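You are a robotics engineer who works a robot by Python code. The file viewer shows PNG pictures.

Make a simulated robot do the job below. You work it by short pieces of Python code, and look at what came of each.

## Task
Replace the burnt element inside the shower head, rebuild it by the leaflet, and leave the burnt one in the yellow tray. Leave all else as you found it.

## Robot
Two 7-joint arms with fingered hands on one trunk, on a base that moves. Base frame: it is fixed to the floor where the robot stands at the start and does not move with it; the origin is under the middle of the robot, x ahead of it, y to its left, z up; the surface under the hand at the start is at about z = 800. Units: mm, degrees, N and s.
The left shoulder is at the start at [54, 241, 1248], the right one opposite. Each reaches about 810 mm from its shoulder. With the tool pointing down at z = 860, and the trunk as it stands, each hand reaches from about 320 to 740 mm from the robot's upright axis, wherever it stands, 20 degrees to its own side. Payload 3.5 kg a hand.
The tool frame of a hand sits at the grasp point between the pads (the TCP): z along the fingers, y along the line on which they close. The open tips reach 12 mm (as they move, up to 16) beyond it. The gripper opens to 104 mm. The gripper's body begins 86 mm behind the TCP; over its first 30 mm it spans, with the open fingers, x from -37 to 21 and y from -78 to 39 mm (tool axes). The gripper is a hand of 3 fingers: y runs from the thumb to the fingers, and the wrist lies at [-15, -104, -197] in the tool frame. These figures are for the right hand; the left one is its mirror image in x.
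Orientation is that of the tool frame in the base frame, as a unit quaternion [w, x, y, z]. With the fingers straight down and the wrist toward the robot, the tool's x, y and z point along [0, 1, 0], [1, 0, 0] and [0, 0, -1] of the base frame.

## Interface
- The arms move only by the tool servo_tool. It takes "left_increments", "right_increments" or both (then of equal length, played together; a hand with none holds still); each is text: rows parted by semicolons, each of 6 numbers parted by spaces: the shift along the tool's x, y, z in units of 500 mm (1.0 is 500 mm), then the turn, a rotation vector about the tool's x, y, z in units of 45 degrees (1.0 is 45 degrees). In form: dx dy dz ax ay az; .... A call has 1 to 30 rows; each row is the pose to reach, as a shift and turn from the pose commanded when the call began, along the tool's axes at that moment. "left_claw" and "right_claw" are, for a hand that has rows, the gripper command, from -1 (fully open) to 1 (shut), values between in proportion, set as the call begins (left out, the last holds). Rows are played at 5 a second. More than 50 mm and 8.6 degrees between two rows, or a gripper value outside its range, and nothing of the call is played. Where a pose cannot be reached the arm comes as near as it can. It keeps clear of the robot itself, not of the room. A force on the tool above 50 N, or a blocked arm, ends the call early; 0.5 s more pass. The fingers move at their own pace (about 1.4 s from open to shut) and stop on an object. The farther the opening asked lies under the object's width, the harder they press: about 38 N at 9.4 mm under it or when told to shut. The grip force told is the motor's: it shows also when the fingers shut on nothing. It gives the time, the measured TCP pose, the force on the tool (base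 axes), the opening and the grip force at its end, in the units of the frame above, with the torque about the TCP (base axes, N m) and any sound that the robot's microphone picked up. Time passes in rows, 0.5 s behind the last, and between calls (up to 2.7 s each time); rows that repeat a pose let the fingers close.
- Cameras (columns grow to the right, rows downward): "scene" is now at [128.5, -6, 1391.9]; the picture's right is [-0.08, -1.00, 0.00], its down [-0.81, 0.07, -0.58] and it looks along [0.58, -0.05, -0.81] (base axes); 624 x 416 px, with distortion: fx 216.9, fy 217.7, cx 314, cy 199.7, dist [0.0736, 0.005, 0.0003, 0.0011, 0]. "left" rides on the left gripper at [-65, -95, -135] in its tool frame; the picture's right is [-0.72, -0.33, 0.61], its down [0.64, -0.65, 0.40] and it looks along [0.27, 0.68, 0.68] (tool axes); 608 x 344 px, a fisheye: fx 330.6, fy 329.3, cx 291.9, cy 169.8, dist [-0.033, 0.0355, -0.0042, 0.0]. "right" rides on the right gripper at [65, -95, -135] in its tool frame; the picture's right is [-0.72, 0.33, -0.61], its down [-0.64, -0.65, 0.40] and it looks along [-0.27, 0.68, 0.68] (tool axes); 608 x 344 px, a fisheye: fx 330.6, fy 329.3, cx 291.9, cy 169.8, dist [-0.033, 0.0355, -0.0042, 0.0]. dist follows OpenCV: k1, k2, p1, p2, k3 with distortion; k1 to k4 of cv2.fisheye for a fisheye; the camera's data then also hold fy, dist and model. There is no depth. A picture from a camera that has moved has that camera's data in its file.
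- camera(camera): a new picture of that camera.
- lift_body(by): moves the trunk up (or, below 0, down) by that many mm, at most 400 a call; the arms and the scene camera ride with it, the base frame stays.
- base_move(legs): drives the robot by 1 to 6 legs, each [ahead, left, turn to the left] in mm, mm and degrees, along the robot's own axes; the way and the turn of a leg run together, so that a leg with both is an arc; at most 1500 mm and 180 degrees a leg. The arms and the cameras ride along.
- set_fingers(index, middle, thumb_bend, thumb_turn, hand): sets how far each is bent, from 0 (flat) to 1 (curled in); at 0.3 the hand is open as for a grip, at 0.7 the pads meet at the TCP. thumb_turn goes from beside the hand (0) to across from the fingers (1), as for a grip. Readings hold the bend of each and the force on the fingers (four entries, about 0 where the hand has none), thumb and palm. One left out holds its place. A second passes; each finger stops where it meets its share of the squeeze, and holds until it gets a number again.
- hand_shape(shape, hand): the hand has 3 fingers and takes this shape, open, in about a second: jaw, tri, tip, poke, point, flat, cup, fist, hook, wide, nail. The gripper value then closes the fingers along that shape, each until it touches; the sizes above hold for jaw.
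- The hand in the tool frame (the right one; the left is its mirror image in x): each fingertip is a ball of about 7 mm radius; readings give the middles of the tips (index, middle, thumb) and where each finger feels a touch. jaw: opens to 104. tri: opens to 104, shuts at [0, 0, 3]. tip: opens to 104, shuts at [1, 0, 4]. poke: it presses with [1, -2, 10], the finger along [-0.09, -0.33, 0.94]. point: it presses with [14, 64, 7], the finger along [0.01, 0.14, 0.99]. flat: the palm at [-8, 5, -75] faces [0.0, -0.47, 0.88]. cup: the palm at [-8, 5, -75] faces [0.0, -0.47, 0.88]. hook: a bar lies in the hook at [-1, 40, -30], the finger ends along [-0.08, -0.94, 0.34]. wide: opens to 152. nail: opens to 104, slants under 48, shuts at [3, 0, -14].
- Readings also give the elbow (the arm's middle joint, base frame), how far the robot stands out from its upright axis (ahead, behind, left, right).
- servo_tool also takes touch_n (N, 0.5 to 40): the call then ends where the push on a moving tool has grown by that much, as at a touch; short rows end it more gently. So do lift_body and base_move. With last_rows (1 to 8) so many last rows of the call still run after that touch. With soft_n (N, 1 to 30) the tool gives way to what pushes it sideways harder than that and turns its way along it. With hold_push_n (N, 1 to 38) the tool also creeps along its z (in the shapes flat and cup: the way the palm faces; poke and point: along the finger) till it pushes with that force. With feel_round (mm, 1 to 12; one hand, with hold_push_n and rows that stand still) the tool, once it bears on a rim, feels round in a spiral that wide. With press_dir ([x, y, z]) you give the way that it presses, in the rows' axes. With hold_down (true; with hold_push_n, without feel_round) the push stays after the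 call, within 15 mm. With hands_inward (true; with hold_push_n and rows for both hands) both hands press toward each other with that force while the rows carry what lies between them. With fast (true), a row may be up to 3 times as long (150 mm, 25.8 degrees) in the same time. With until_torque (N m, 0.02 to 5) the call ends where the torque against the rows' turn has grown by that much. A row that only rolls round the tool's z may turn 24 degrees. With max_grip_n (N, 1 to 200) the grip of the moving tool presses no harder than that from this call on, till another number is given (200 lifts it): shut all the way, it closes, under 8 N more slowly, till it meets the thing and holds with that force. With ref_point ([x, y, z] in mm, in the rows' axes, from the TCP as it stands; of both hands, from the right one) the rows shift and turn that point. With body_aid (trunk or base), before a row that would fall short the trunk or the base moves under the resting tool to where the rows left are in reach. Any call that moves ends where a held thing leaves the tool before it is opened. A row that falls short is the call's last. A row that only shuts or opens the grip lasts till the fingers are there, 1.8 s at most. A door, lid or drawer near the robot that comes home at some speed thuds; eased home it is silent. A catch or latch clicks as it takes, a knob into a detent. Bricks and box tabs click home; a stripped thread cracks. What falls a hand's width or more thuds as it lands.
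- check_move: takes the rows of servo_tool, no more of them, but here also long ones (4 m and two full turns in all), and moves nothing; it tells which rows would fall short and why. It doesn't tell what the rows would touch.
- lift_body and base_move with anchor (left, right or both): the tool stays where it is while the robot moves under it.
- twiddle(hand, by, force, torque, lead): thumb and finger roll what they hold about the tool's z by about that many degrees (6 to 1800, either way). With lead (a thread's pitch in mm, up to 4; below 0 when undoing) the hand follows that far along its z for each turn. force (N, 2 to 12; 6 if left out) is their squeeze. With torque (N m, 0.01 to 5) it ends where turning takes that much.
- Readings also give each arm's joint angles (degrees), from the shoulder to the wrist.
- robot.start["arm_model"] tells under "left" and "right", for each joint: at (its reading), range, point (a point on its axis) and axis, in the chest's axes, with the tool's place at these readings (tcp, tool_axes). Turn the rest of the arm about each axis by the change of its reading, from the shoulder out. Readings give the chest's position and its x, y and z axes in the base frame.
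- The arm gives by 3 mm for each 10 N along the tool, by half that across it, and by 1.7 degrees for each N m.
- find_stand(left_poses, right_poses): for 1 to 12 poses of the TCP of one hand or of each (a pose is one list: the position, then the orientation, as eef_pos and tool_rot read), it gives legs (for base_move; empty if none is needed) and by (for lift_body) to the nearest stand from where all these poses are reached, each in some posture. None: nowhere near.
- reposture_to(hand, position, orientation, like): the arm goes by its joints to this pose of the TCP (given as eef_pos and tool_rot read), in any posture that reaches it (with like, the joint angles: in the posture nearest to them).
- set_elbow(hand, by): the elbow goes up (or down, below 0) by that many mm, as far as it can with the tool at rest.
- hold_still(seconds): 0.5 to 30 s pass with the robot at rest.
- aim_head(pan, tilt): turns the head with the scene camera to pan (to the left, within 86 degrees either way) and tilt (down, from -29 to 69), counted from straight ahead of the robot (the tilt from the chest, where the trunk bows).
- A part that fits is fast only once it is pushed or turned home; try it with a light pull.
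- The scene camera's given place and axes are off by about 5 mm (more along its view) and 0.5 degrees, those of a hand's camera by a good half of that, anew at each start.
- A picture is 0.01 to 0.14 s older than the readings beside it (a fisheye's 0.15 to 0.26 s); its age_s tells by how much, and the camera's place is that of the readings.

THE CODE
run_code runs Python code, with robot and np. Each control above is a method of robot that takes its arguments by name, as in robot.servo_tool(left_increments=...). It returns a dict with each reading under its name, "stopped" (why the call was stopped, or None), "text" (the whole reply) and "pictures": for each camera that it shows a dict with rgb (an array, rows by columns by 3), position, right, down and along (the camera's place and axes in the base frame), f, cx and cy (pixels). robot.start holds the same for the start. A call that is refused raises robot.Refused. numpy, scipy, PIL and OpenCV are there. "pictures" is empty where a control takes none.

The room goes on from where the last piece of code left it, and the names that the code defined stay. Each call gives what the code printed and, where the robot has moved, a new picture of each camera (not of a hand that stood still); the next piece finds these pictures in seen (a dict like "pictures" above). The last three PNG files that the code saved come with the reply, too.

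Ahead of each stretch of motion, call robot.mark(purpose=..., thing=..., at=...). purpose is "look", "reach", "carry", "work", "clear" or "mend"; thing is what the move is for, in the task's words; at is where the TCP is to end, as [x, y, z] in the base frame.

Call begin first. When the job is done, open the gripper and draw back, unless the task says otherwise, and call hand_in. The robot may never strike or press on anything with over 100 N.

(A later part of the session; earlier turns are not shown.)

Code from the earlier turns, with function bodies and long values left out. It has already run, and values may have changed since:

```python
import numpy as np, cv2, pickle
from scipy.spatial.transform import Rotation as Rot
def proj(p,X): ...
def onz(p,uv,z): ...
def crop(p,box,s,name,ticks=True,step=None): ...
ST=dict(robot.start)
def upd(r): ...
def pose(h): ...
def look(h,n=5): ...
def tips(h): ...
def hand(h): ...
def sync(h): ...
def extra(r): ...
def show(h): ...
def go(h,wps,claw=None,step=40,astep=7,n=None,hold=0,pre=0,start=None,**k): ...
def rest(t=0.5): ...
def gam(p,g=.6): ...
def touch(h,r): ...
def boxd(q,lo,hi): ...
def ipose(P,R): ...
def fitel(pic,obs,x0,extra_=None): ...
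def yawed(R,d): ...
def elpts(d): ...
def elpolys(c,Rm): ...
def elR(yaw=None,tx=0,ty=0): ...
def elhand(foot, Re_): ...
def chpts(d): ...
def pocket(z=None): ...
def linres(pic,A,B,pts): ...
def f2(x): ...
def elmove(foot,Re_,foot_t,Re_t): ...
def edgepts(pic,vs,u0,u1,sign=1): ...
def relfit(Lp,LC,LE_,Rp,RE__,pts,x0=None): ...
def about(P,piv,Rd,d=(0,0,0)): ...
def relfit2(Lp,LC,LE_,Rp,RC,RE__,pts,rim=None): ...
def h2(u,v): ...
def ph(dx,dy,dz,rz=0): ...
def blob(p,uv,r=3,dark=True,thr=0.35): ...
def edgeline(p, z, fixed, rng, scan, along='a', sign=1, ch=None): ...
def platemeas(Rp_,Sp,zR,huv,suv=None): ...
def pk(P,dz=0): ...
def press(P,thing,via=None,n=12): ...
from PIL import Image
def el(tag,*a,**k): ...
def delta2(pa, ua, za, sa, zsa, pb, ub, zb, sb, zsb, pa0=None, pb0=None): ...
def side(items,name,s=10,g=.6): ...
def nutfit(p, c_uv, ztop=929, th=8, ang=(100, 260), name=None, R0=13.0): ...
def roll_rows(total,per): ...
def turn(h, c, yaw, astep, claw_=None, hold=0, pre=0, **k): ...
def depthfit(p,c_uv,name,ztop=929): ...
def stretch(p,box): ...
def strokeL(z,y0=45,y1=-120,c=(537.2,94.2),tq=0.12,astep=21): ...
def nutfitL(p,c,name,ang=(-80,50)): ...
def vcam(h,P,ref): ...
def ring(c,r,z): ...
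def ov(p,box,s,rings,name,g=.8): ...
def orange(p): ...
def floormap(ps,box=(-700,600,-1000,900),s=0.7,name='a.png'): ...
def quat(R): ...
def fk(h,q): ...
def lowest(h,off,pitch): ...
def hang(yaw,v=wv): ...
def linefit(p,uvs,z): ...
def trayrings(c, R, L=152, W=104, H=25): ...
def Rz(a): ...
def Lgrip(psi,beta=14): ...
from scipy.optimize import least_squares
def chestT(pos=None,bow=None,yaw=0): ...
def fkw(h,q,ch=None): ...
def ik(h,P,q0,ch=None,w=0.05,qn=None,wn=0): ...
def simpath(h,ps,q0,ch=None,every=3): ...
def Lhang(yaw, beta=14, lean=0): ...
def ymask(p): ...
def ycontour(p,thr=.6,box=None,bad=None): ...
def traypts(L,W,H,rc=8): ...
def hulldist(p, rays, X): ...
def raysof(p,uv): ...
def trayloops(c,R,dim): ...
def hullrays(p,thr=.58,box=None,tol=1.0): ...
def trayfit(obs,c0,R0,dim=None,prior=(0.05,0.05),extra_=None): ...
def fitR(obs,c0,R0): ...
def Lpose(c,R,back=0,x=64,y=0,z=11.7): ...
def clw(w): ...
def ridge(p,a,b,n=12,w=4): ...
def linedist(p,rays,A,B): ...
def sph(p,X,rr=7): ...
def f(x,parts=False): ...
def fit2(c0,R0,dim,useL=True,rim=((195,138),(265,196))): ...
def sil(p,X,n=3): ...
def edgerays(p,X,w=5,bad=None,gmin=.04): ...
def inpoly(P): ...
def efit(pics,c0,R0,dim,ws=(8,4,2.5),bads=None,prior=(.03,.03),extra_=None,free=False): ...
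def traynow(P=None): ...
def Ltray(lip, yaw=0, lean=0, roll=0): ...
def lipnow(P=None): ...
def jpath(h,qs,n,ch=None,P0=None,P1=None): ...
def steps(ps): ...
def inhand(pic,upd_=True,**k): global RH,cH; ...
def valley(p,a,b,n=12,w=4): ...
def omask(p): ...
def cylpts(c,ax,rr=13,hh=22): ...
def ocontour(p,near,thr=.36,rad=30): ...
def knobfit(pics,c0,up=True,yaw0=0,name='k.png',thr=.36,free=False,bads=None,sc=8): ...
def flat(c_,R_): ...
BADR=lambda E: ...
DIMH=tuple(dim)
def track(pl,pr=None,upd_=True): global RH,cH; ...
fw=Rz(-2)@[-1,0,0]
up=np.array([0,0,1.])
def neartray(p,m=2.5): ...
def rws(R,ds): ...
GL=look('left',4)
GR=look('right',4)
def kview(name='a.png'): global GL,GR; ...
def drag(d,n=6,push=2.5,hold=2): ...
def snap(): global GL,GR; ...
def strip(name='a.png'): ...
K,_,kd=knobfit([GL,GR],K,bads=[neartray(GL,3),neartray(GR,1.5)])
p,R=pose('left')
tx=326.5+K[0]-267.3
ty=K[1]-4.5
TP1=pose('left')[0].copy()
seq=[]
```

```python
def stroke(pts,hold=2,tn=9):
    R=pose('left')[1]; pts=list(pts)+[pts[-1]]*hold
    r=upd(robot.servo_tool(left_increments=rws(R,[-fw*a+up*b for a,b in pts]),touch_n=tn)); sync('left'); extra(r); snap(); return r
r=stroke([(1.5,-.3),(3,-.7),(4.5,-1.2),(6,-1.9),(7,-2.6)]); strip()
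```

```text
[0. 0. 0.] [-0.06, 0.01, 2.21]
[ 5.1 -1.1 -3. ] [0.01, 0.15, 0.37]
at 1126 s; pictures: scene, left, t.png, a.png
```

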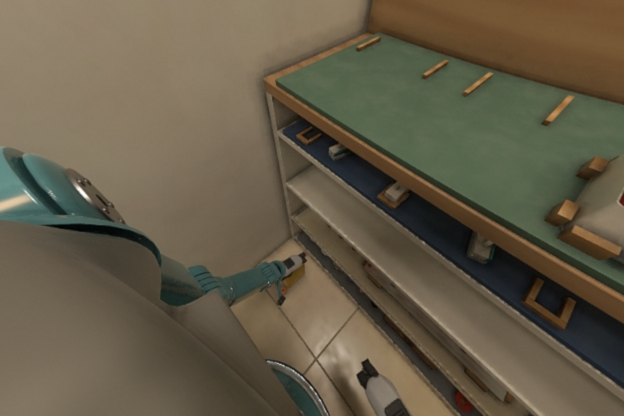

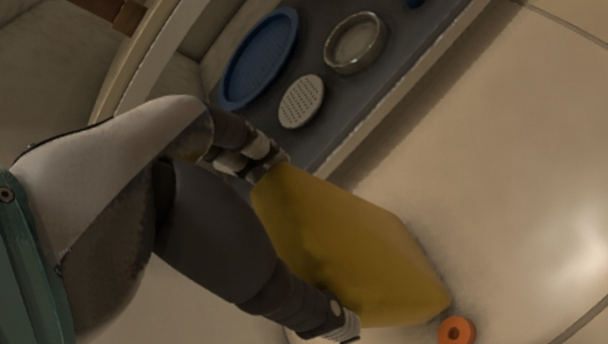

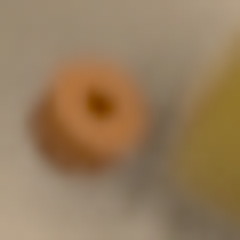

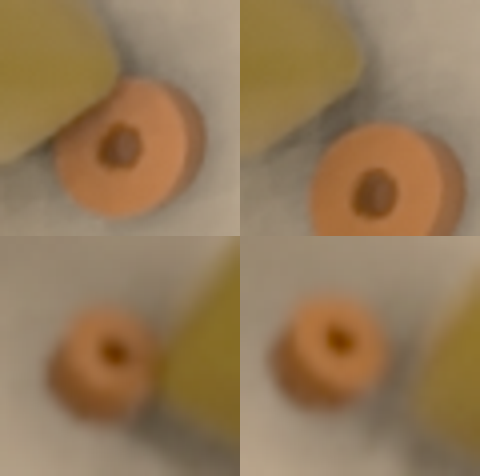

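```python
KD=(13.6,16.5)
def tiltfit(pics,c0,phi0=0,psi0=0,name='k.png',thr=.36):
    ob=[]
    for p,m in zip(pics,(3,1.5)):
        uv=ocontour(p,proj(p,np.array(c0,float)),thr,rad=36); uv=uv[(uv[:,1]<341)]
        R_=raysof(p,uv); d=hulldist(p,R_,p['position']+R_*100); k=(d>-.6)&~neartray(p,m)(uv); ob.append((p,R_[k]))
    def un(x):
        ax=Rot.from_rotvec(np.radians([-x[3],x[2],0])).apply([0,0,1]); return np.array([x[0],x[1],abs(ax[2])*KD[1]/2+np.hypot(ax[0],ax[1])*KD[0]]),ax
    def f(x):
        X=np.concatenate([q[:-1] for q in cylpts(*un(x),*KD)]); return np.concatenate([hulldist(p,r_,X+np.array([*x[4:6],0])*i)+.3 for i,(p,r_) in enumerate(ob)]+[(x[4:]-[0,2.4])*.7])
    best=min((least_squares(f,np.r_[c0[0],c0[1],ph,psi0,0,2.4],loss='cauchy',f_scale=1) for ph in (phi0,phi0+15,phi0+35)),key=lambda s:s.cost); c,ax=un(best.x)
    h=ax-[0,0,ax[2]]; piv=c-ax*KD[1]/2+(h/ (np.linalg.norm(h)+1e-9)*ax[2]-np.array([0,0,np.linalg.norm(h)]))*KD[0]
    print(' tilt',np.round(best.x,1),'c',np.round(c,1),'pivot',np.round(piv,1),'med',np.median(np.abs(best.fun)).round(2))
    ims=[]
    for i,p in enumerate(pics):
        u=proj(p,c).round().astype(int); rr=(30,15)[i]; ov(p,(u[0]-rr,u[1]-rr,u[0]+rr,u[1]+rr),240/rr,cylpts(c+np.array([*best.x[4:6],0])*i,ax,*KD),name,g=.6); ims.append(np.array(Image.open(name)))
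    Image.fromarray(np.hstack(ims)).save(name); return c,ax,best.x
K,ax,x=tiltfit([GL,GR],K+[-4,0,0])
p,R=pose('left'); tx=323+K[0]-267.3; ty=K[1]-4
r=go('left',[(p+[0,0,7],R),(np.array([tx-2,ty,162.5]),R),(np.array([tx-.5,ty,161]),R),(np.array([tx,ty,156.8]),R)],step=4,hold=2,touch_n=7)
TP1=pose('left')[0].copy(); print(TP1-[tx,ty,158.2]); seq=[]; snap(); print(ST['left_mean force']); K,ax,x=tiltfit([GL,GR],K)
```

```text
tilt [270.3 470.5  11.8  -3.   -0.1   2. ] c [270.3 470.5  10.9] pivot [281.5 467.6  -0. ] med 0.12
left p [327.4 464.5 156.3] ypr [-2.39  1.62  7.99] F [0.5, 0.1, 3.2] T [-0.01, 0.16, 0.01] w 93.9 g 22.7 | t 1128.4
[ 1.4  -2.01 -1.9 ]
[0.18, -0.45, 4.17]
 tilt [267.4 470.5  71.4  -7.9   0.1  -2.6] c [267.4 470.5  15.5] pivot [263.9 470.9   0. ] med 0.51
at 1128 s; pictures: scene, left, k.png
```

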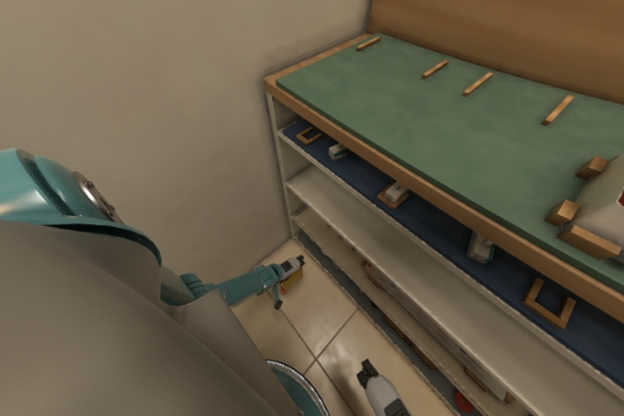

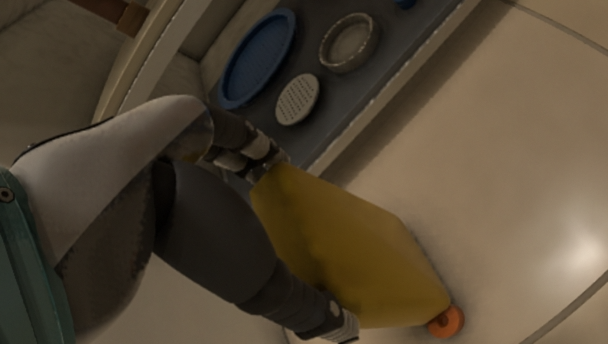

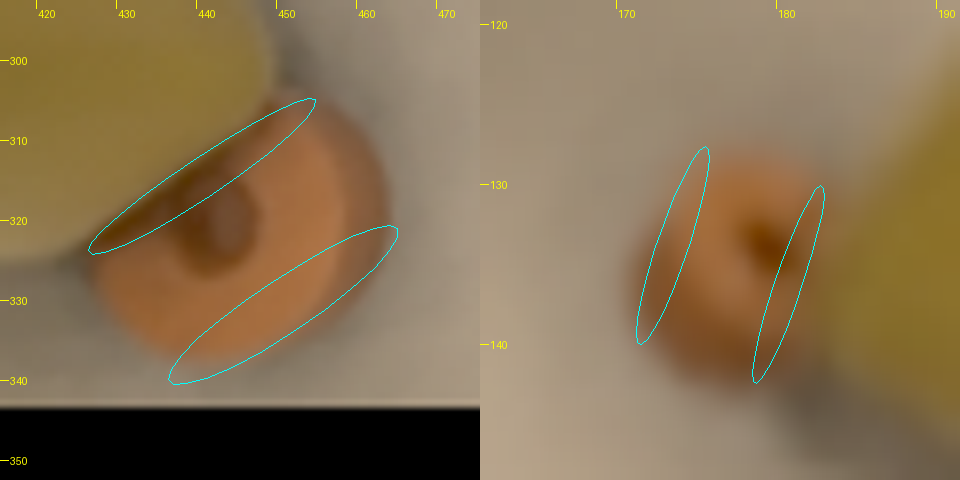

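```python
K=np.array([272,471,8.]); r=stroke([(1.5,0),(3,0),(4.5,0)]); strip()
```

```text
[0. 0. 0.] [0.18, -0.45, 4.17]
[ 3.7  2.6 -0.1] [-1.3, -0.43, 4.79]
at 1130 s; pictures: scene, left, t.png, a.png
```

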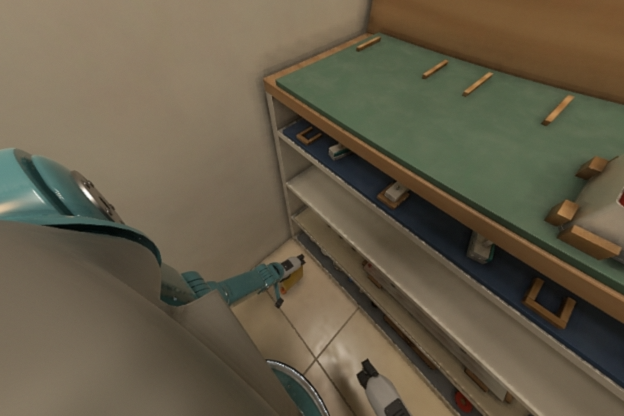

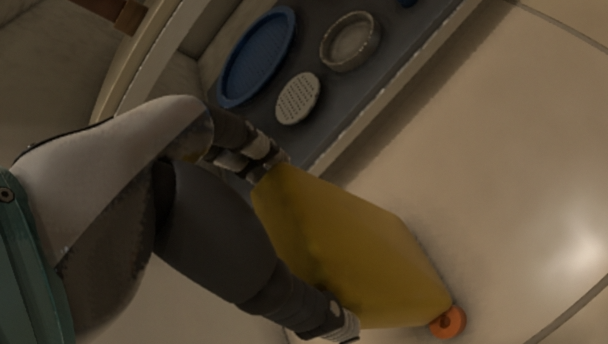

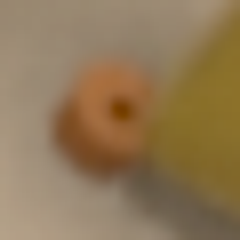

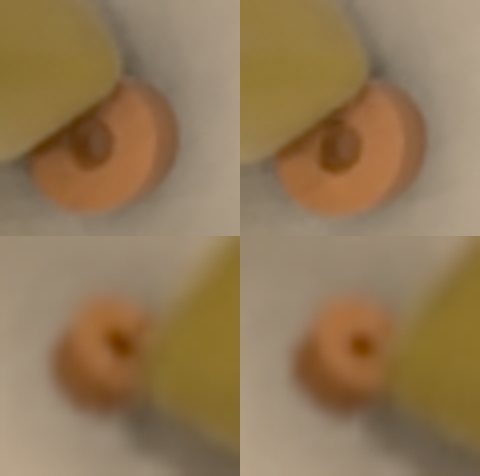

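```python
r=stroke([(1.5,0),(3,0)]); strip()
```

```text
[0. 0. 0.] [0.18, -0.45, 4.17]
[ 3.7  2.6 -0.1] [-1.3, -0.43, 4.79]
[7.9 0.3 1.8] [0.37, 0.0, 2.56]
at 1132 s; pictures: scene, left, t.png, a.png
```

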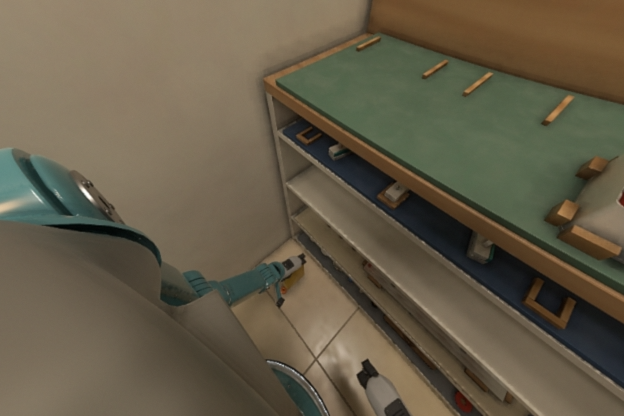

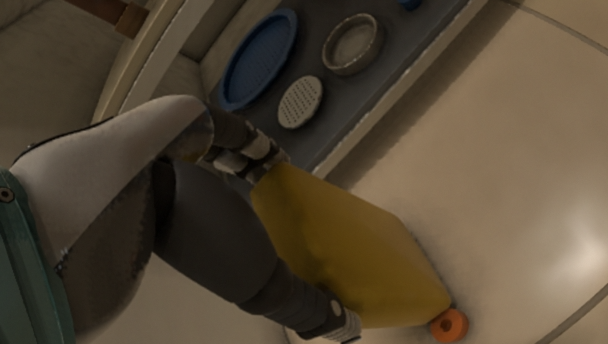

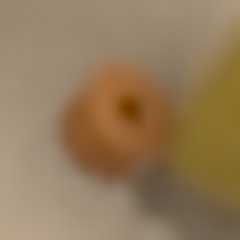

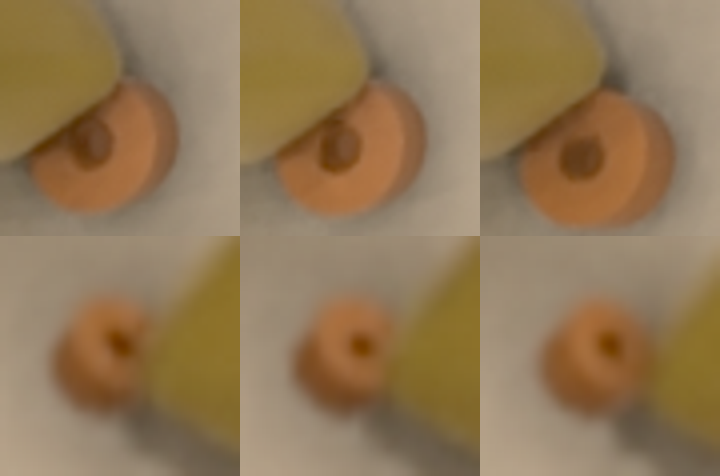

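```python
seq=seq[-1:]; r=stroke([(1.3,-.1),(2.6,-.4),(4,-.8)]); strip()
```

```text
[7.9 0.3 1.8] [0.37, 0.0, 2.56]
[10.6 -0.1 -1.8] [0.27, 0.07, 0.15]
at 1136 s; pictures: scene, left, t.png, a.png
```

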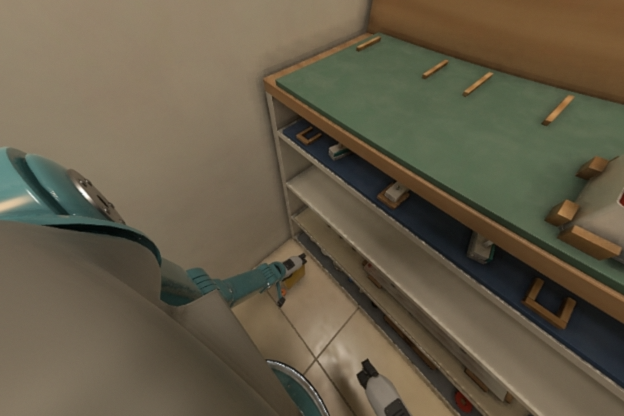

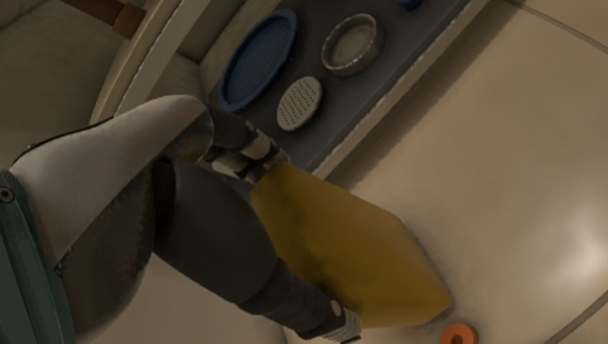

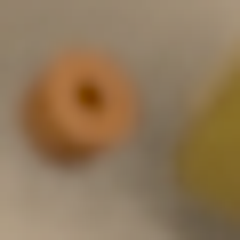

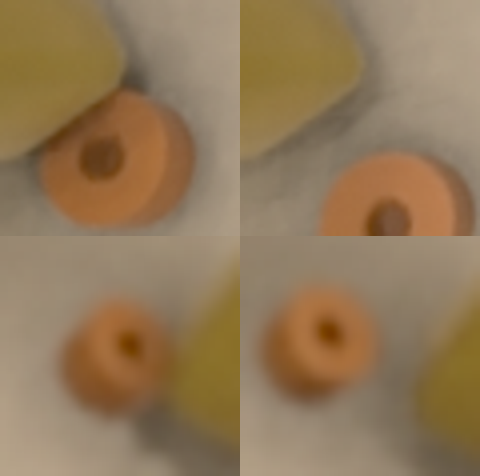

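```python
(a,ar,da,_),(b,br,db,_)=seq
ga=cv2.cvtColor(gam(a,.6)['rgb'],cv2.COLOR_RGB2GRAY); gb=cv2.cvtColor(gam(b,.6)['rgb'],cv2.COLOR_RGB2GRAY)
def subshift(A,B,box):
    x0,y0,x1,y1=box; A=A[y0:y1,x0:x1].astype(np.float32); B=B[y0:y1,x0:x1].astype(np.float32); W=np.eye(2,3,dtype=np.float32)
    _,W=cv2.findTransformECC(A,B,W,cv2.MOTION_TRANSLATION,(3,100,1e-6),None,3); return W[:,2]
ra=ymask(ar)[0]; rb=ymask(br)[0]
print('tray in right cam',subshift(ra,rb,(215,140,250,175)),subshift(ra,rb,(195,100,220,125)))
X=lipnow()[0]+[40,-26,0]
J=np.array([proj(ar,X+e)-proj(ar,X) for e in np.eye(3)]).T; print(J,'reading',db-da,J@(db-da),'commanded',J@np.array([4,0,-.8]))
for box,Z in (((270,65,335,135),60),((315,5,390,80),60),((500,0,600,60),0)):
    u=np.array([(box[0]+box[2])/2,(box[1]+box[3])/2]); X=onz(a,u,Z); J=np.array([proj(a,X-e)-proj(a,X) for e in np.eye(3)]).T
    print(subshift(ga,gb,box),'reading',J@(db-da),'commanded',J@np.array([4,0,-.8]),np.round(J,2).tolist())
```

```text
tray in right cam [0.79 1.64] [0.86 1.36]
[[ 0.39  0.07  0.23]
 [ 0.19 -0.36 -0.22]] reading [ 2.7 -0.4 -3.6] [0.22 1.44] commanded [1.38 0.92]
[-1.21  1.27] reading [-1.52 -0.08] commanded [0.75 1.22] [[0.3, 0.53, 0.59], [0.38, -0.64, 0.38]]
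[-0.57  0.37] reading [-1.01 -0.75] commanded [1.26 0.71] [[0.42, 0.55, 0.53], [0.27, -0.64, 0.48]]
[ 1.25 -0.21] reading [ 1.37 -1.01] commanded [3.03 1.03] [[0.79, 0.49, 0.16], [0.39, -0.65, 0.64]]
at 1136 s; pictures: none, as the robot has not moved
```

```python
K,_,kd=knobfit([GL,GR],K+[-8,0,0],bads=[neartray(GL,3),neartray(GR,1.5)])
p,R=pose('left'); ty=K[1]-3.5
robot.mark(purpose='mend',thing='orange knob on the floor (slide it away from the bench)',at=[232,ty+3,148])
r=go('left',[(np.array([K[0]+70,ty,148.5]),R),(np.array([K[0]+62,ty,148]),R),(np.array([232,ty+1,148]),R),(np.array([236,ty+1,152]),R)],step=11,hold=2)
print(ST['left_joint angles']); K=np.array([169,K[1],8.]); GL=look('left',3); GR=look('right',3); print(orange(GL),orange(GR))
K,_,kd=knobfit([GL,GR],K,bads=[neartray(GL,3),neartray(GR,1.5)])
```

```text
knob [262.  472.4   0.    0.    0.   -0.4  -0.7  -1.2   0.7   1.2] r,h 13.6 16.5 med 0.32
left p [236.8 470.5 154.4] ypr [-2.4   1.7   8.07] F [-0.2, 1.1, -0.3] T [0.0, 0.01, 0.0] w 93.9 g 22.0 | t 1139.1
[7.5, 5.6, 3.9, 47.5, -7.5, 12.1, 3.2]
[(array([453., 328.]), 879)] [(array([137., 114.]), 123)]
 knob [171.4 475.8  -0.   -0.    0.   -0.3   1.1  -1.2  -1.1   1.2] r,h 13.6 16.5 med 0.27
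at 1139 s; pictures: scene, left, k.png
```

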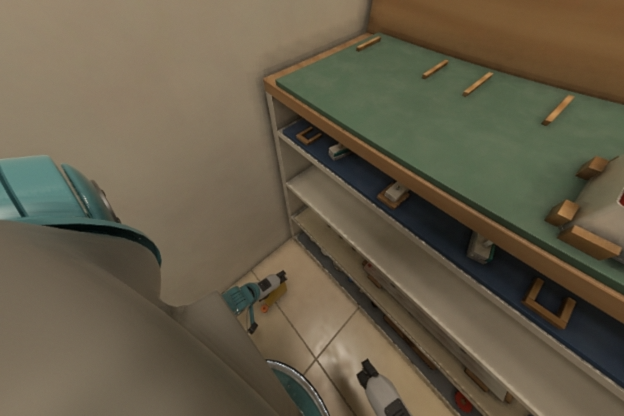

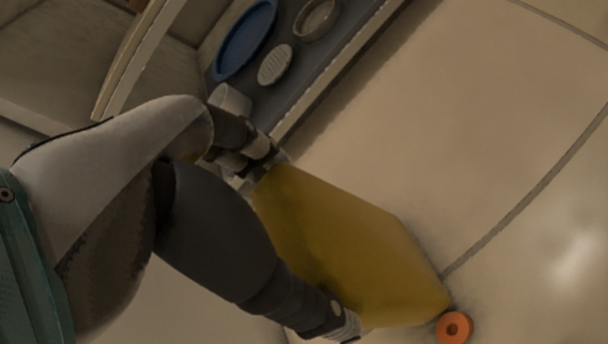

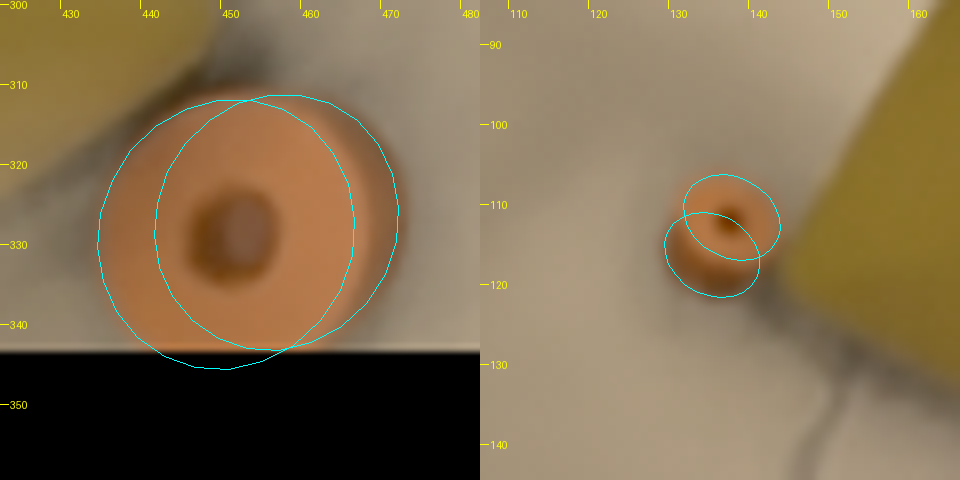

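```python
def seton(e=0,zt=157.0):
    global TP1,seq
    p,R=pose('left'); tx=323.5+K[0]-267.3-e; ty=K[1]-4.3
    r=go('left',[(np.array([p[0]-1,p[1],163.5]),R),(np.array([tx-.5,ty,163]),R),(np.array([tx,ty,160]),R),(np.array([tx,ty,zt]),R)],step=5,hold=2,touch_n=7)
    TP1=pose('left')[0].copy(); print(TP1-[tx,ty,158.2]); seq=[]; snap()
robot.mark(purpose='mend',thing='orange knob on the floor (tip it on its side)',at=[288,469,153])
seton(); strip()
```

```text
left p [227.5 472.2 156.2] ypr [-2.38  1.46  8.14] F [0.6, -0.1, 4.9] T [0.02, 0.19, -0.02] w 94.1 g 21.8 | t 1140.9
[-0.13  0.72 -2.  ]
[0. 0. 0.] [0.09, 0.03, 4.49]
at 1141 s; pictures: scene, left, t.png, a.png
```

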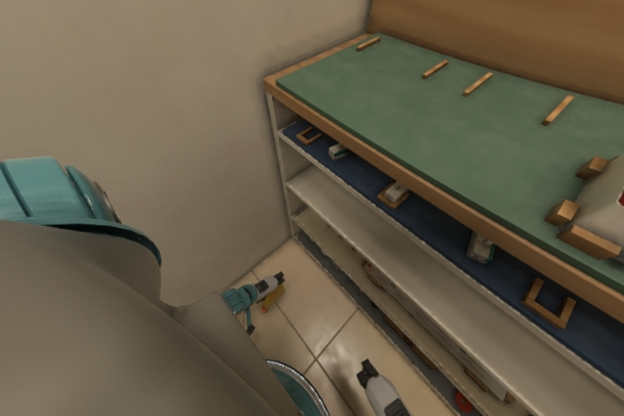

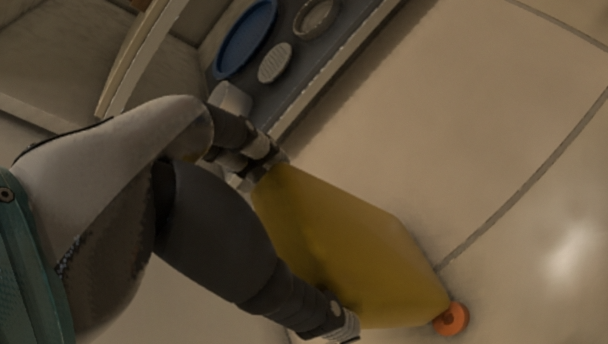

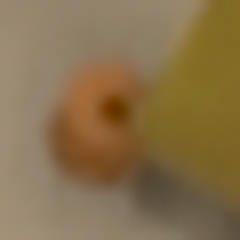

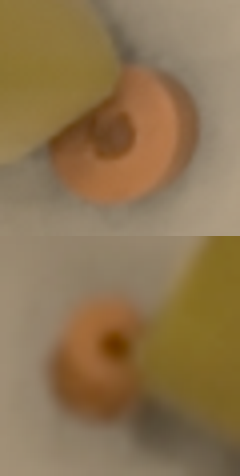

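```python
def flick(pts,**k):
    R=pose('left')[1]; pts=list(pts)+[pts[-1]]*3
    r=upd(robot.servo_tool(left_increments=rws(R,[-fw*a+up*b for a,b in pts]),**k)); sync('left'); show('left'); extra(r)
    global GL,GR
    GL=look('left',3); GR=look('right',3); o=orange(GR); print(orange(GL),o,[onz(GR,u,10) for u,_ in o])
    crop(gam(GR,.6),(80,60,200,160),8,'a.png')
flick([(45,-2),(60,-2)])
```

```text
left p [288.  469.3 152.6] ypr [-2.39  1.62  7.99] F [-0.7, 0.5, 0.1] T [0.01, 0.0, -0.01] w 94.1 g 22.2 | t 1142.1
[] [(array([132., 110.]), 102)] [array([157.31, 479.41,  10.  ])]
at 1142 s; pictures: scene, left, a.png
```

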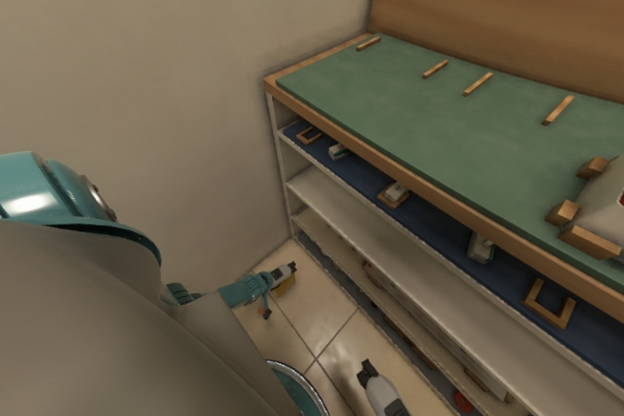

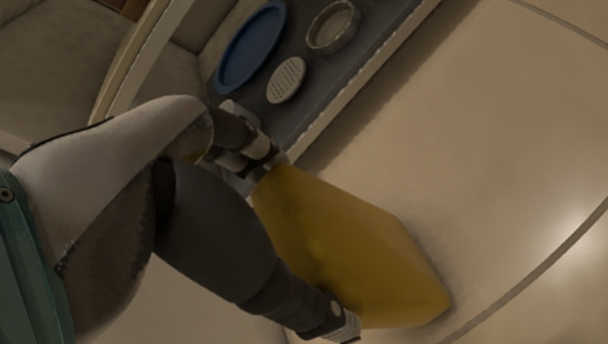

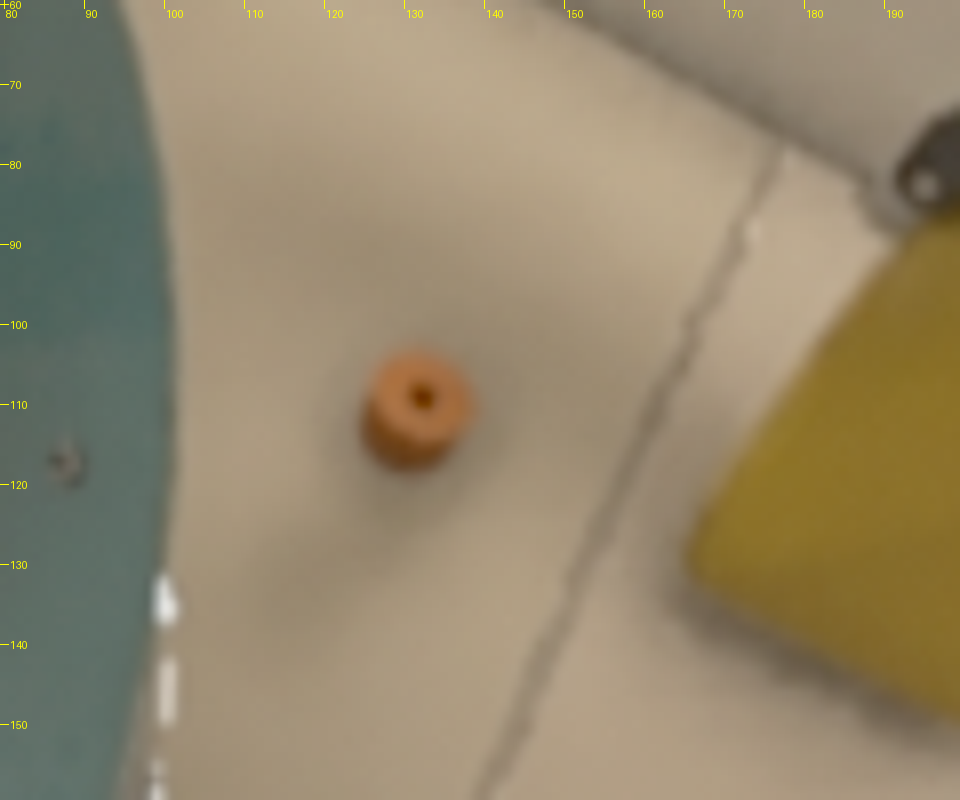

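```python
K=np.array([158.5,478,8.]); K,_,kd=knobfit([GR],K); K=K+[0.8,-2.3,0]
seton(zt=157.6); strip()
```

```text
knob [157.3 478.1  -0.    0.    0.   -0.5  -0.   -0. ] r,h 13.6 16.5 med 0.11
left p [212.5 472.1 160.4] ypr [-2.39  1.62  7.99] F [-1.2, -0.2, 0.4] T [0.04, 0.04, 0.03] w 93.6 g 22.0 | t 1146.5
[-1.82  0.61  2.2 ]
[0. 0. 0.] [-0.01, -0.39, 0.02]
at 1147 s; pictures: scene, left, k.png, t.png, a.png
```

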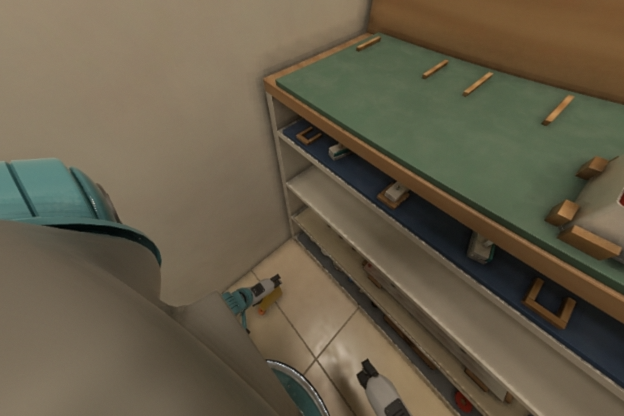

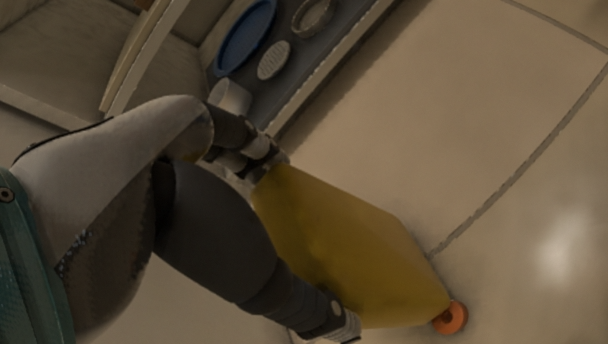

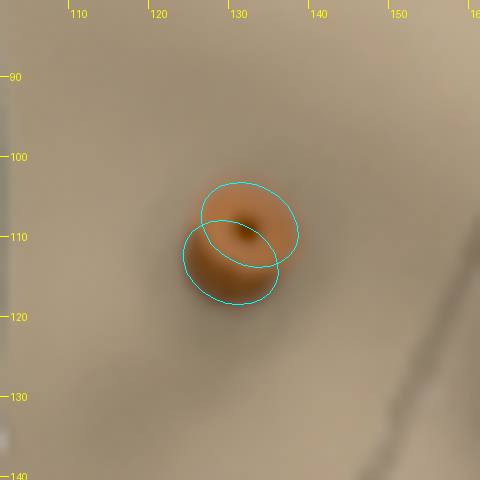

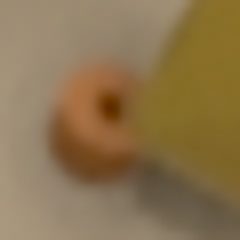

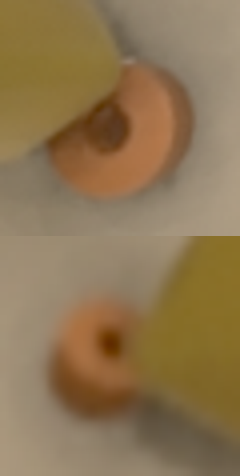

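```python
p,R=pose('left')
r=upd(robot.servo_tool(left_increments=rws(R,[-fw*min(1,.4*i)+up*(-i*.8) for i in range(1,8)]),touch_n=3)); sync('left'); extra(r); show('left')
TP1=pose('left')[0].copy(); seq=[]; r=rest(.5); snap(); strip()
```

```text
>> stopped in row 7 (left hand): the force on the tool changed by as much as was asked; the commanded pose now lies on the row's line, as far along as the tool got
left p [215.2 471.7 157.5] ypr [-2.39  1.62  7.99] F [-0.4, 0.0, 0.7] T [-0.04, 0.08, -0.01] w 93.6 g 22.3 | t 1148.3
[-0.1 -0.1  0.1] [0.07, 0.21, 1.23]
at 1149 s; pictures: scene, t.png, a.png
```

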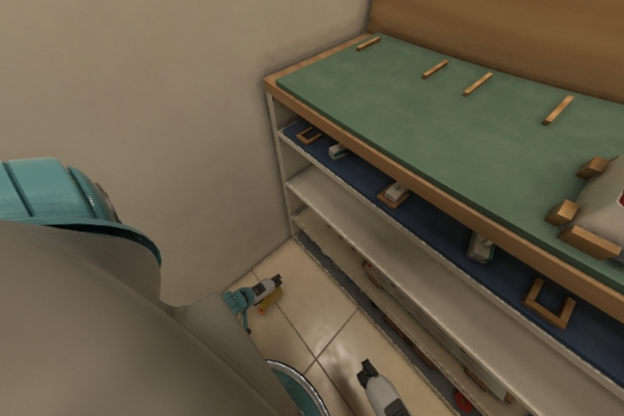

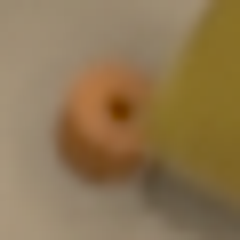

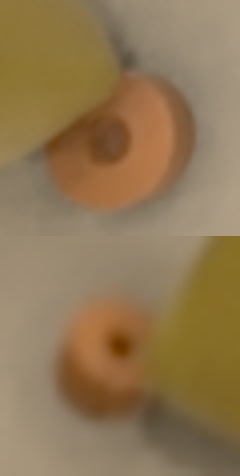

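```python
r=stroke([(0.5,-.8),(3,-1.1),(5.5,-1.6),(7.5,-2.7),(8.7,-5),(9.3,-8),(9.6,-11.5)],tn=11); show('left'); strip(); crop(gam(GR,.6),(80,60,200,160),8,'b.png')
```

```text
>> stopped in row 6 (left hand): the force on the tool changed by as much as was asked; the commanded pose now lies on the row's line, as far along as the tool got
left p [221.6 471.9 154.6] ypr [-2.3   0.33  7.96] F [-1.5, -0.4, 5.3] T [-0.06, 0.57, 0.02] w 92.4 g 21.7 | t 1150.6
[-0.1 -0.1  0.1] [0.07, 0.21, 1.23]
[ 6.4  0.2 -2.9] [0.07, 0.21, 1.23]
at 1151 s; pictures: scene, left, t.png, a.png, b.png
```

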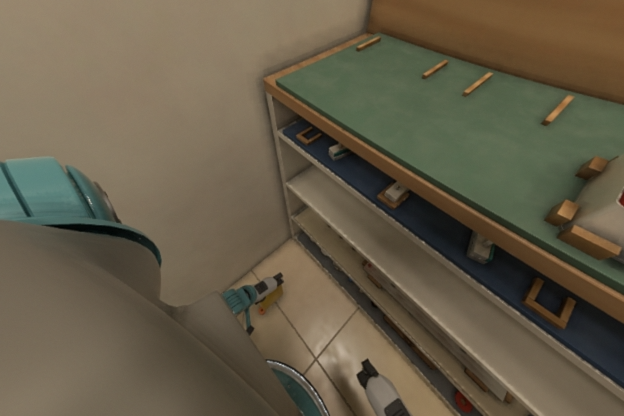

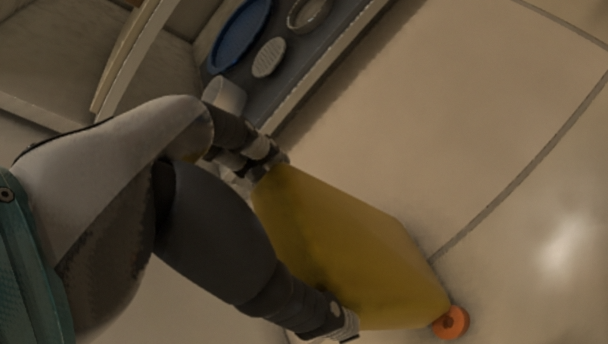

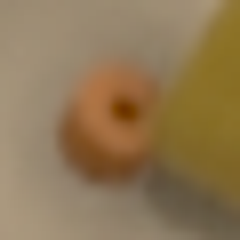

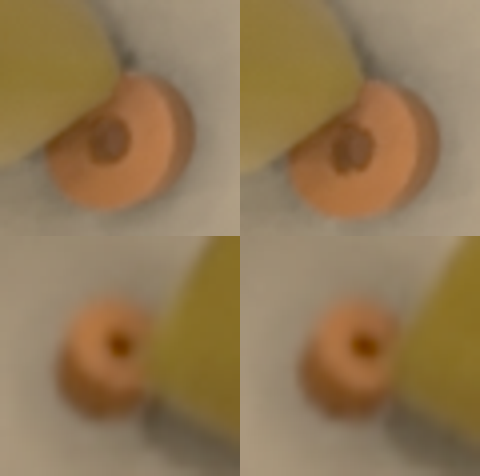

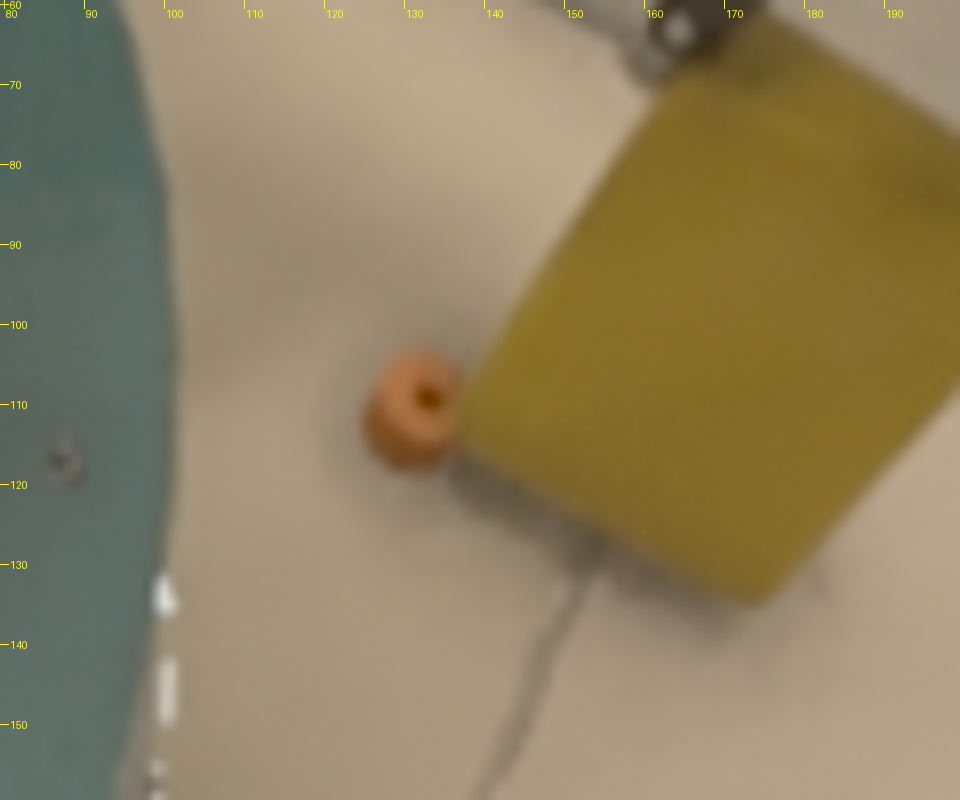

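```python
seq=seq[-1:]; r=stroke([(2,.4),(4,.6),(6,.3),(7.3,-1.3),(8,-4.5),(8.2,-8.5)],tn=9); show('left'); strip(); crop(gam(GR,.6),(80,60,200,160),8,'b.png')
```

```text
left p [231.4 470.3 146.4] ypr [-2.23  1.63  7.98] F [0.6, 0.4, -1.1] T [-0.01, 0.02, 0.01] w 93.8 g 21.5 | t 1152.5
[ 6.4  0.2 -2.9] [0.07, 0.21, 1.23]
[ 16.2  -1.4 -11.1] [-0.14, -0.38, 0.3]
at 1153 s; pictures: scene, left, t.png, a.png, b.png
```

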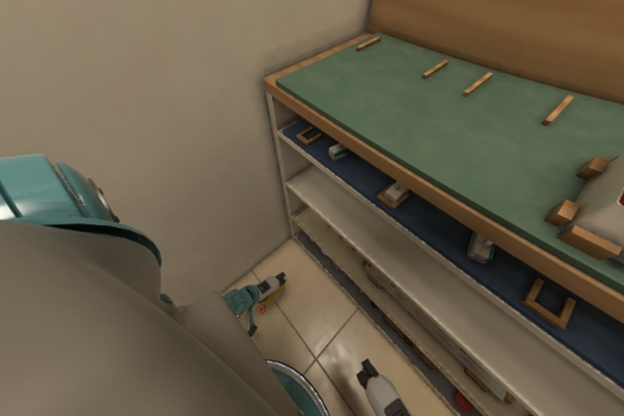

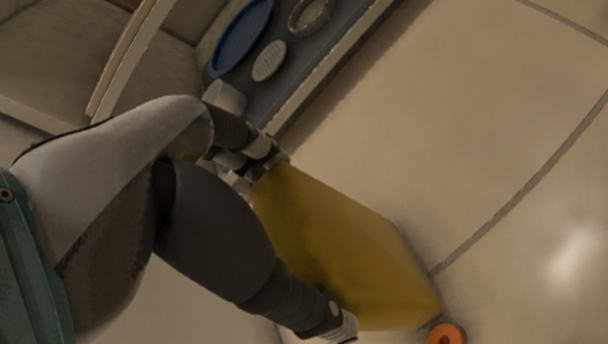

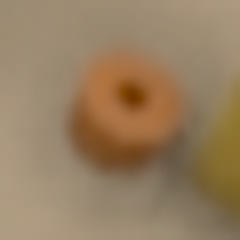

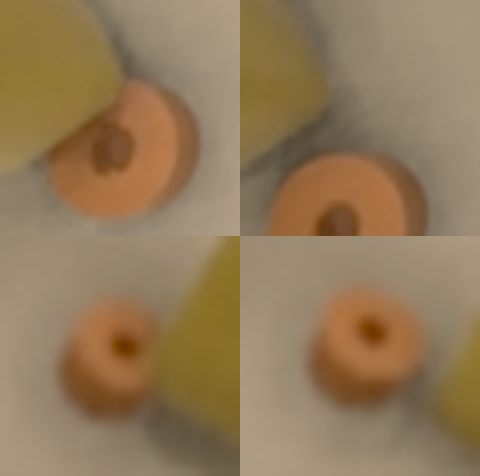

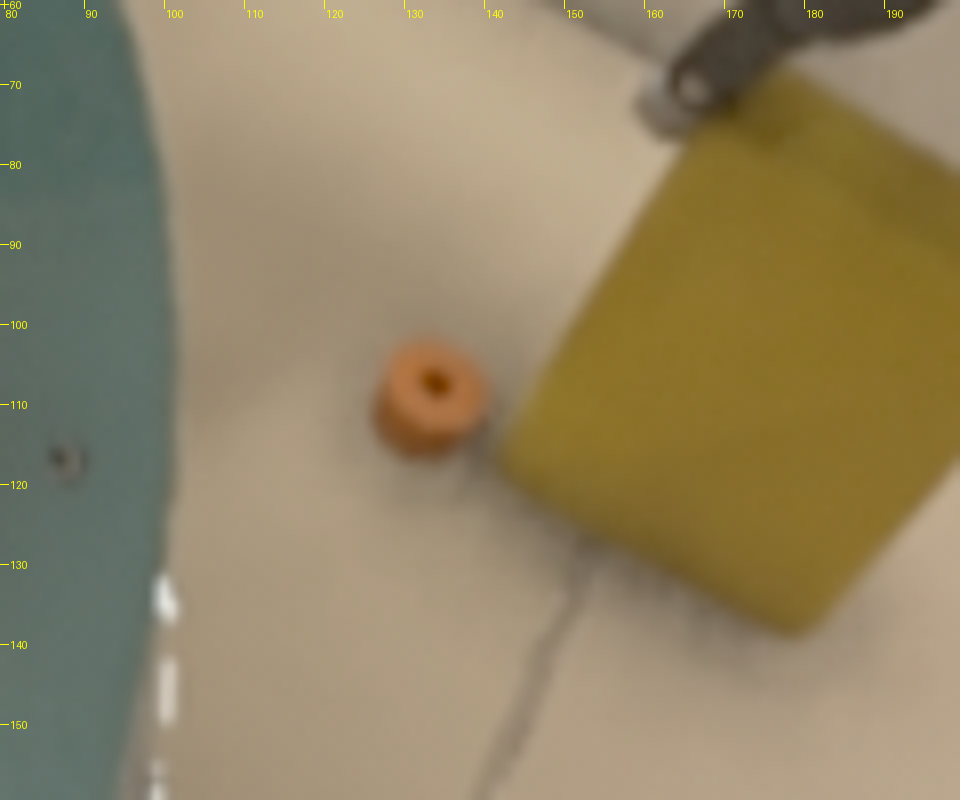

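```python
touch('left',r); hand('left')
GL=look('left',5); GR=look('right',5); c,Rt=track(GL,GR,True); print('tips',np.round((tips('left')-c)@Rt,1).tolist(),'beta',np.degrees(np.arccos(-(Rt[:,0]@pose('left')[1][:,2]))))
ov(GL,(230,130,490,344),4,trayloops(c,Rt,DIMH),'b.png',g=.6); ov(GR,(120,40,240,150),8,trayloops(c,Rt,DIMH),'a.png',g=.6)
```

```text
['left_touch: [[-6.7, 52.1, -7.8], [10.7, 53.0, 3.8], [1.5, -47.1, -13.0]]']
   tips [[-5.3, 57.4, 2.3], [10.7, 57.0, 3.9], [2.2, -53.5, 2.4]] ff [12.8, 8.9, 0.0, 0.0, 21.7, 0.0]
 efit [-0.7  4.8 -0.4  3.3 -0.2 -0.6  0.   0.   0. ] med 0.28 [67, 58]
  lip [232.9 494.9   6.2] [-2.6  3.  -0.1] moved [-0.1  9.1  1.2] [-0.6  3.3 -0.1]
tips [[64.6, 57.3, 4.7], [64.4, 56.8, 20.8], [62.2, -53.6, 11.3]] beta 5.177398453005951
at 1153 s; pictures: b.png, a.png
```

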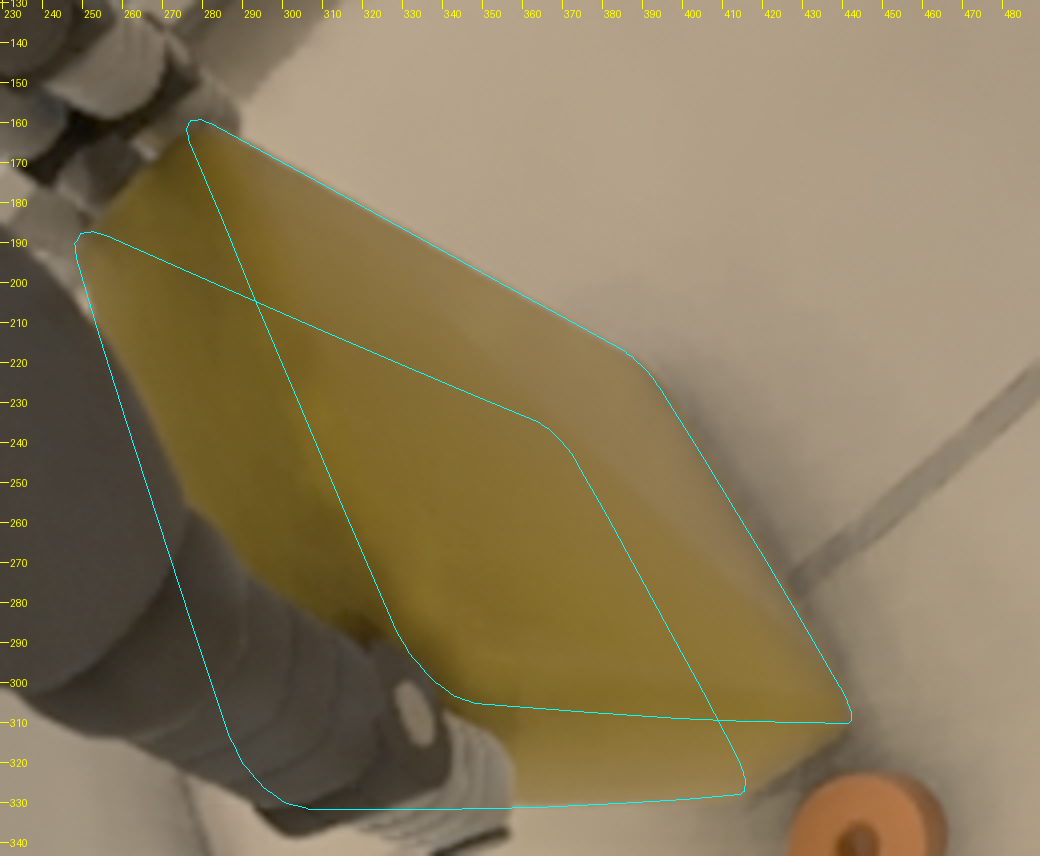

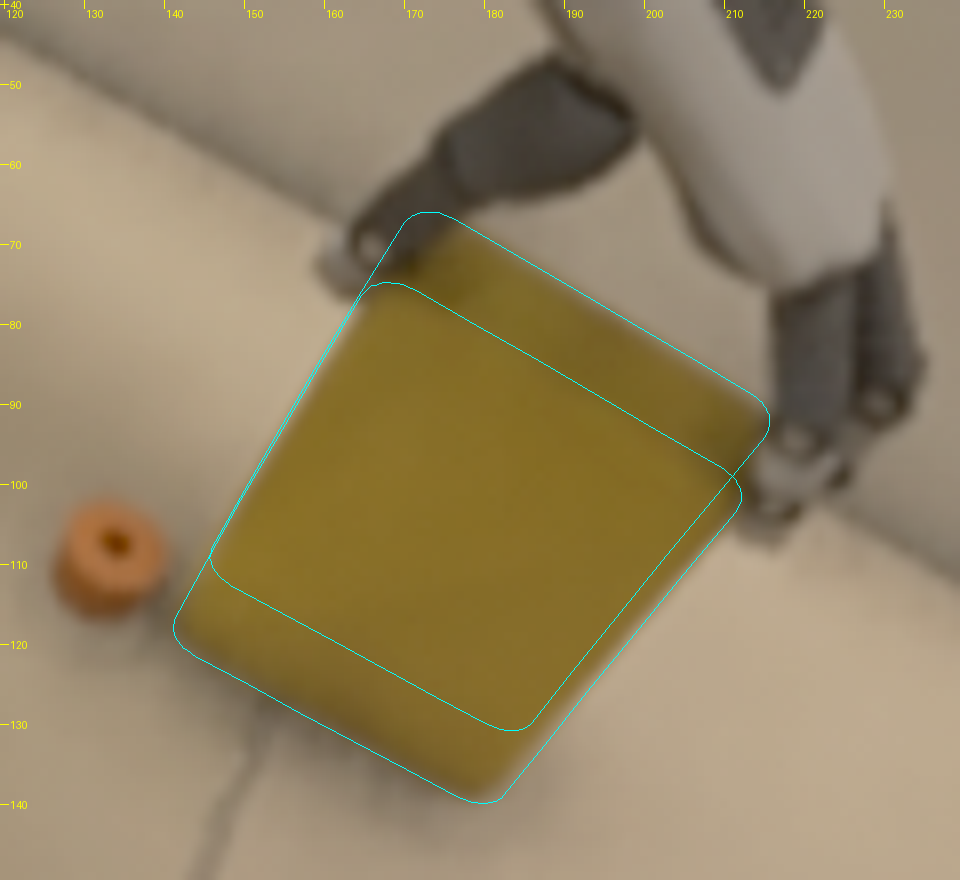

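```python
K,_,kd=knobfit([GL,GR],K+[0,4,0],bads=[neartray(GL,3),neartray(GR,1.5)])
tgt=Ltray((K[0]+57.5,K[1]+11.2,21),-2,0)
r=go('left',[(pose('left')[0]+[0,0,14],pose('left')[1]),tgt],step=6,astep=2,hold=2); print(lipnow())
seq=[]; TP1=pose('left')[0].copy(); snap(); strip()
def creep(d,n,push,**k):
    p,R=pose('left'); d=np.array(d,float); d/=np.linalg.norm(d)
    r=upd(robot.servo_tool(left_increments='; '.join(['0 0 0 0 0 0']*n),hold_push_n=push,press_dir=list(R.T@d),**k)); sync('left'); show('left'); extra(r); print('  moved',np.round(pose('left')[0]-p,1),r.get('left_mean force')); return r
```

```text
knob [159.9 482.5   0.   -0.   -0.   -0.4   0.4  -0.9  -0.4   0.9] r,h 13.6 16.5 med 0.32
left p [216.3 477.1 160.6] ypr [-2.02  1.61  5.14] F [-0.3, -0.1, -0.6] T [-0.04, -0.02, 0.0] w 93.8 g 22.0 | t 1154.4
(array([217.4 , 494.68,  19.35]), array([-2.47,  0.19, -0.08]))
[0. 0. 0.] [0.13, -0.04, 0.36]
at 1154 s; pictures: scene, left, k.png, t.png, a.png
```

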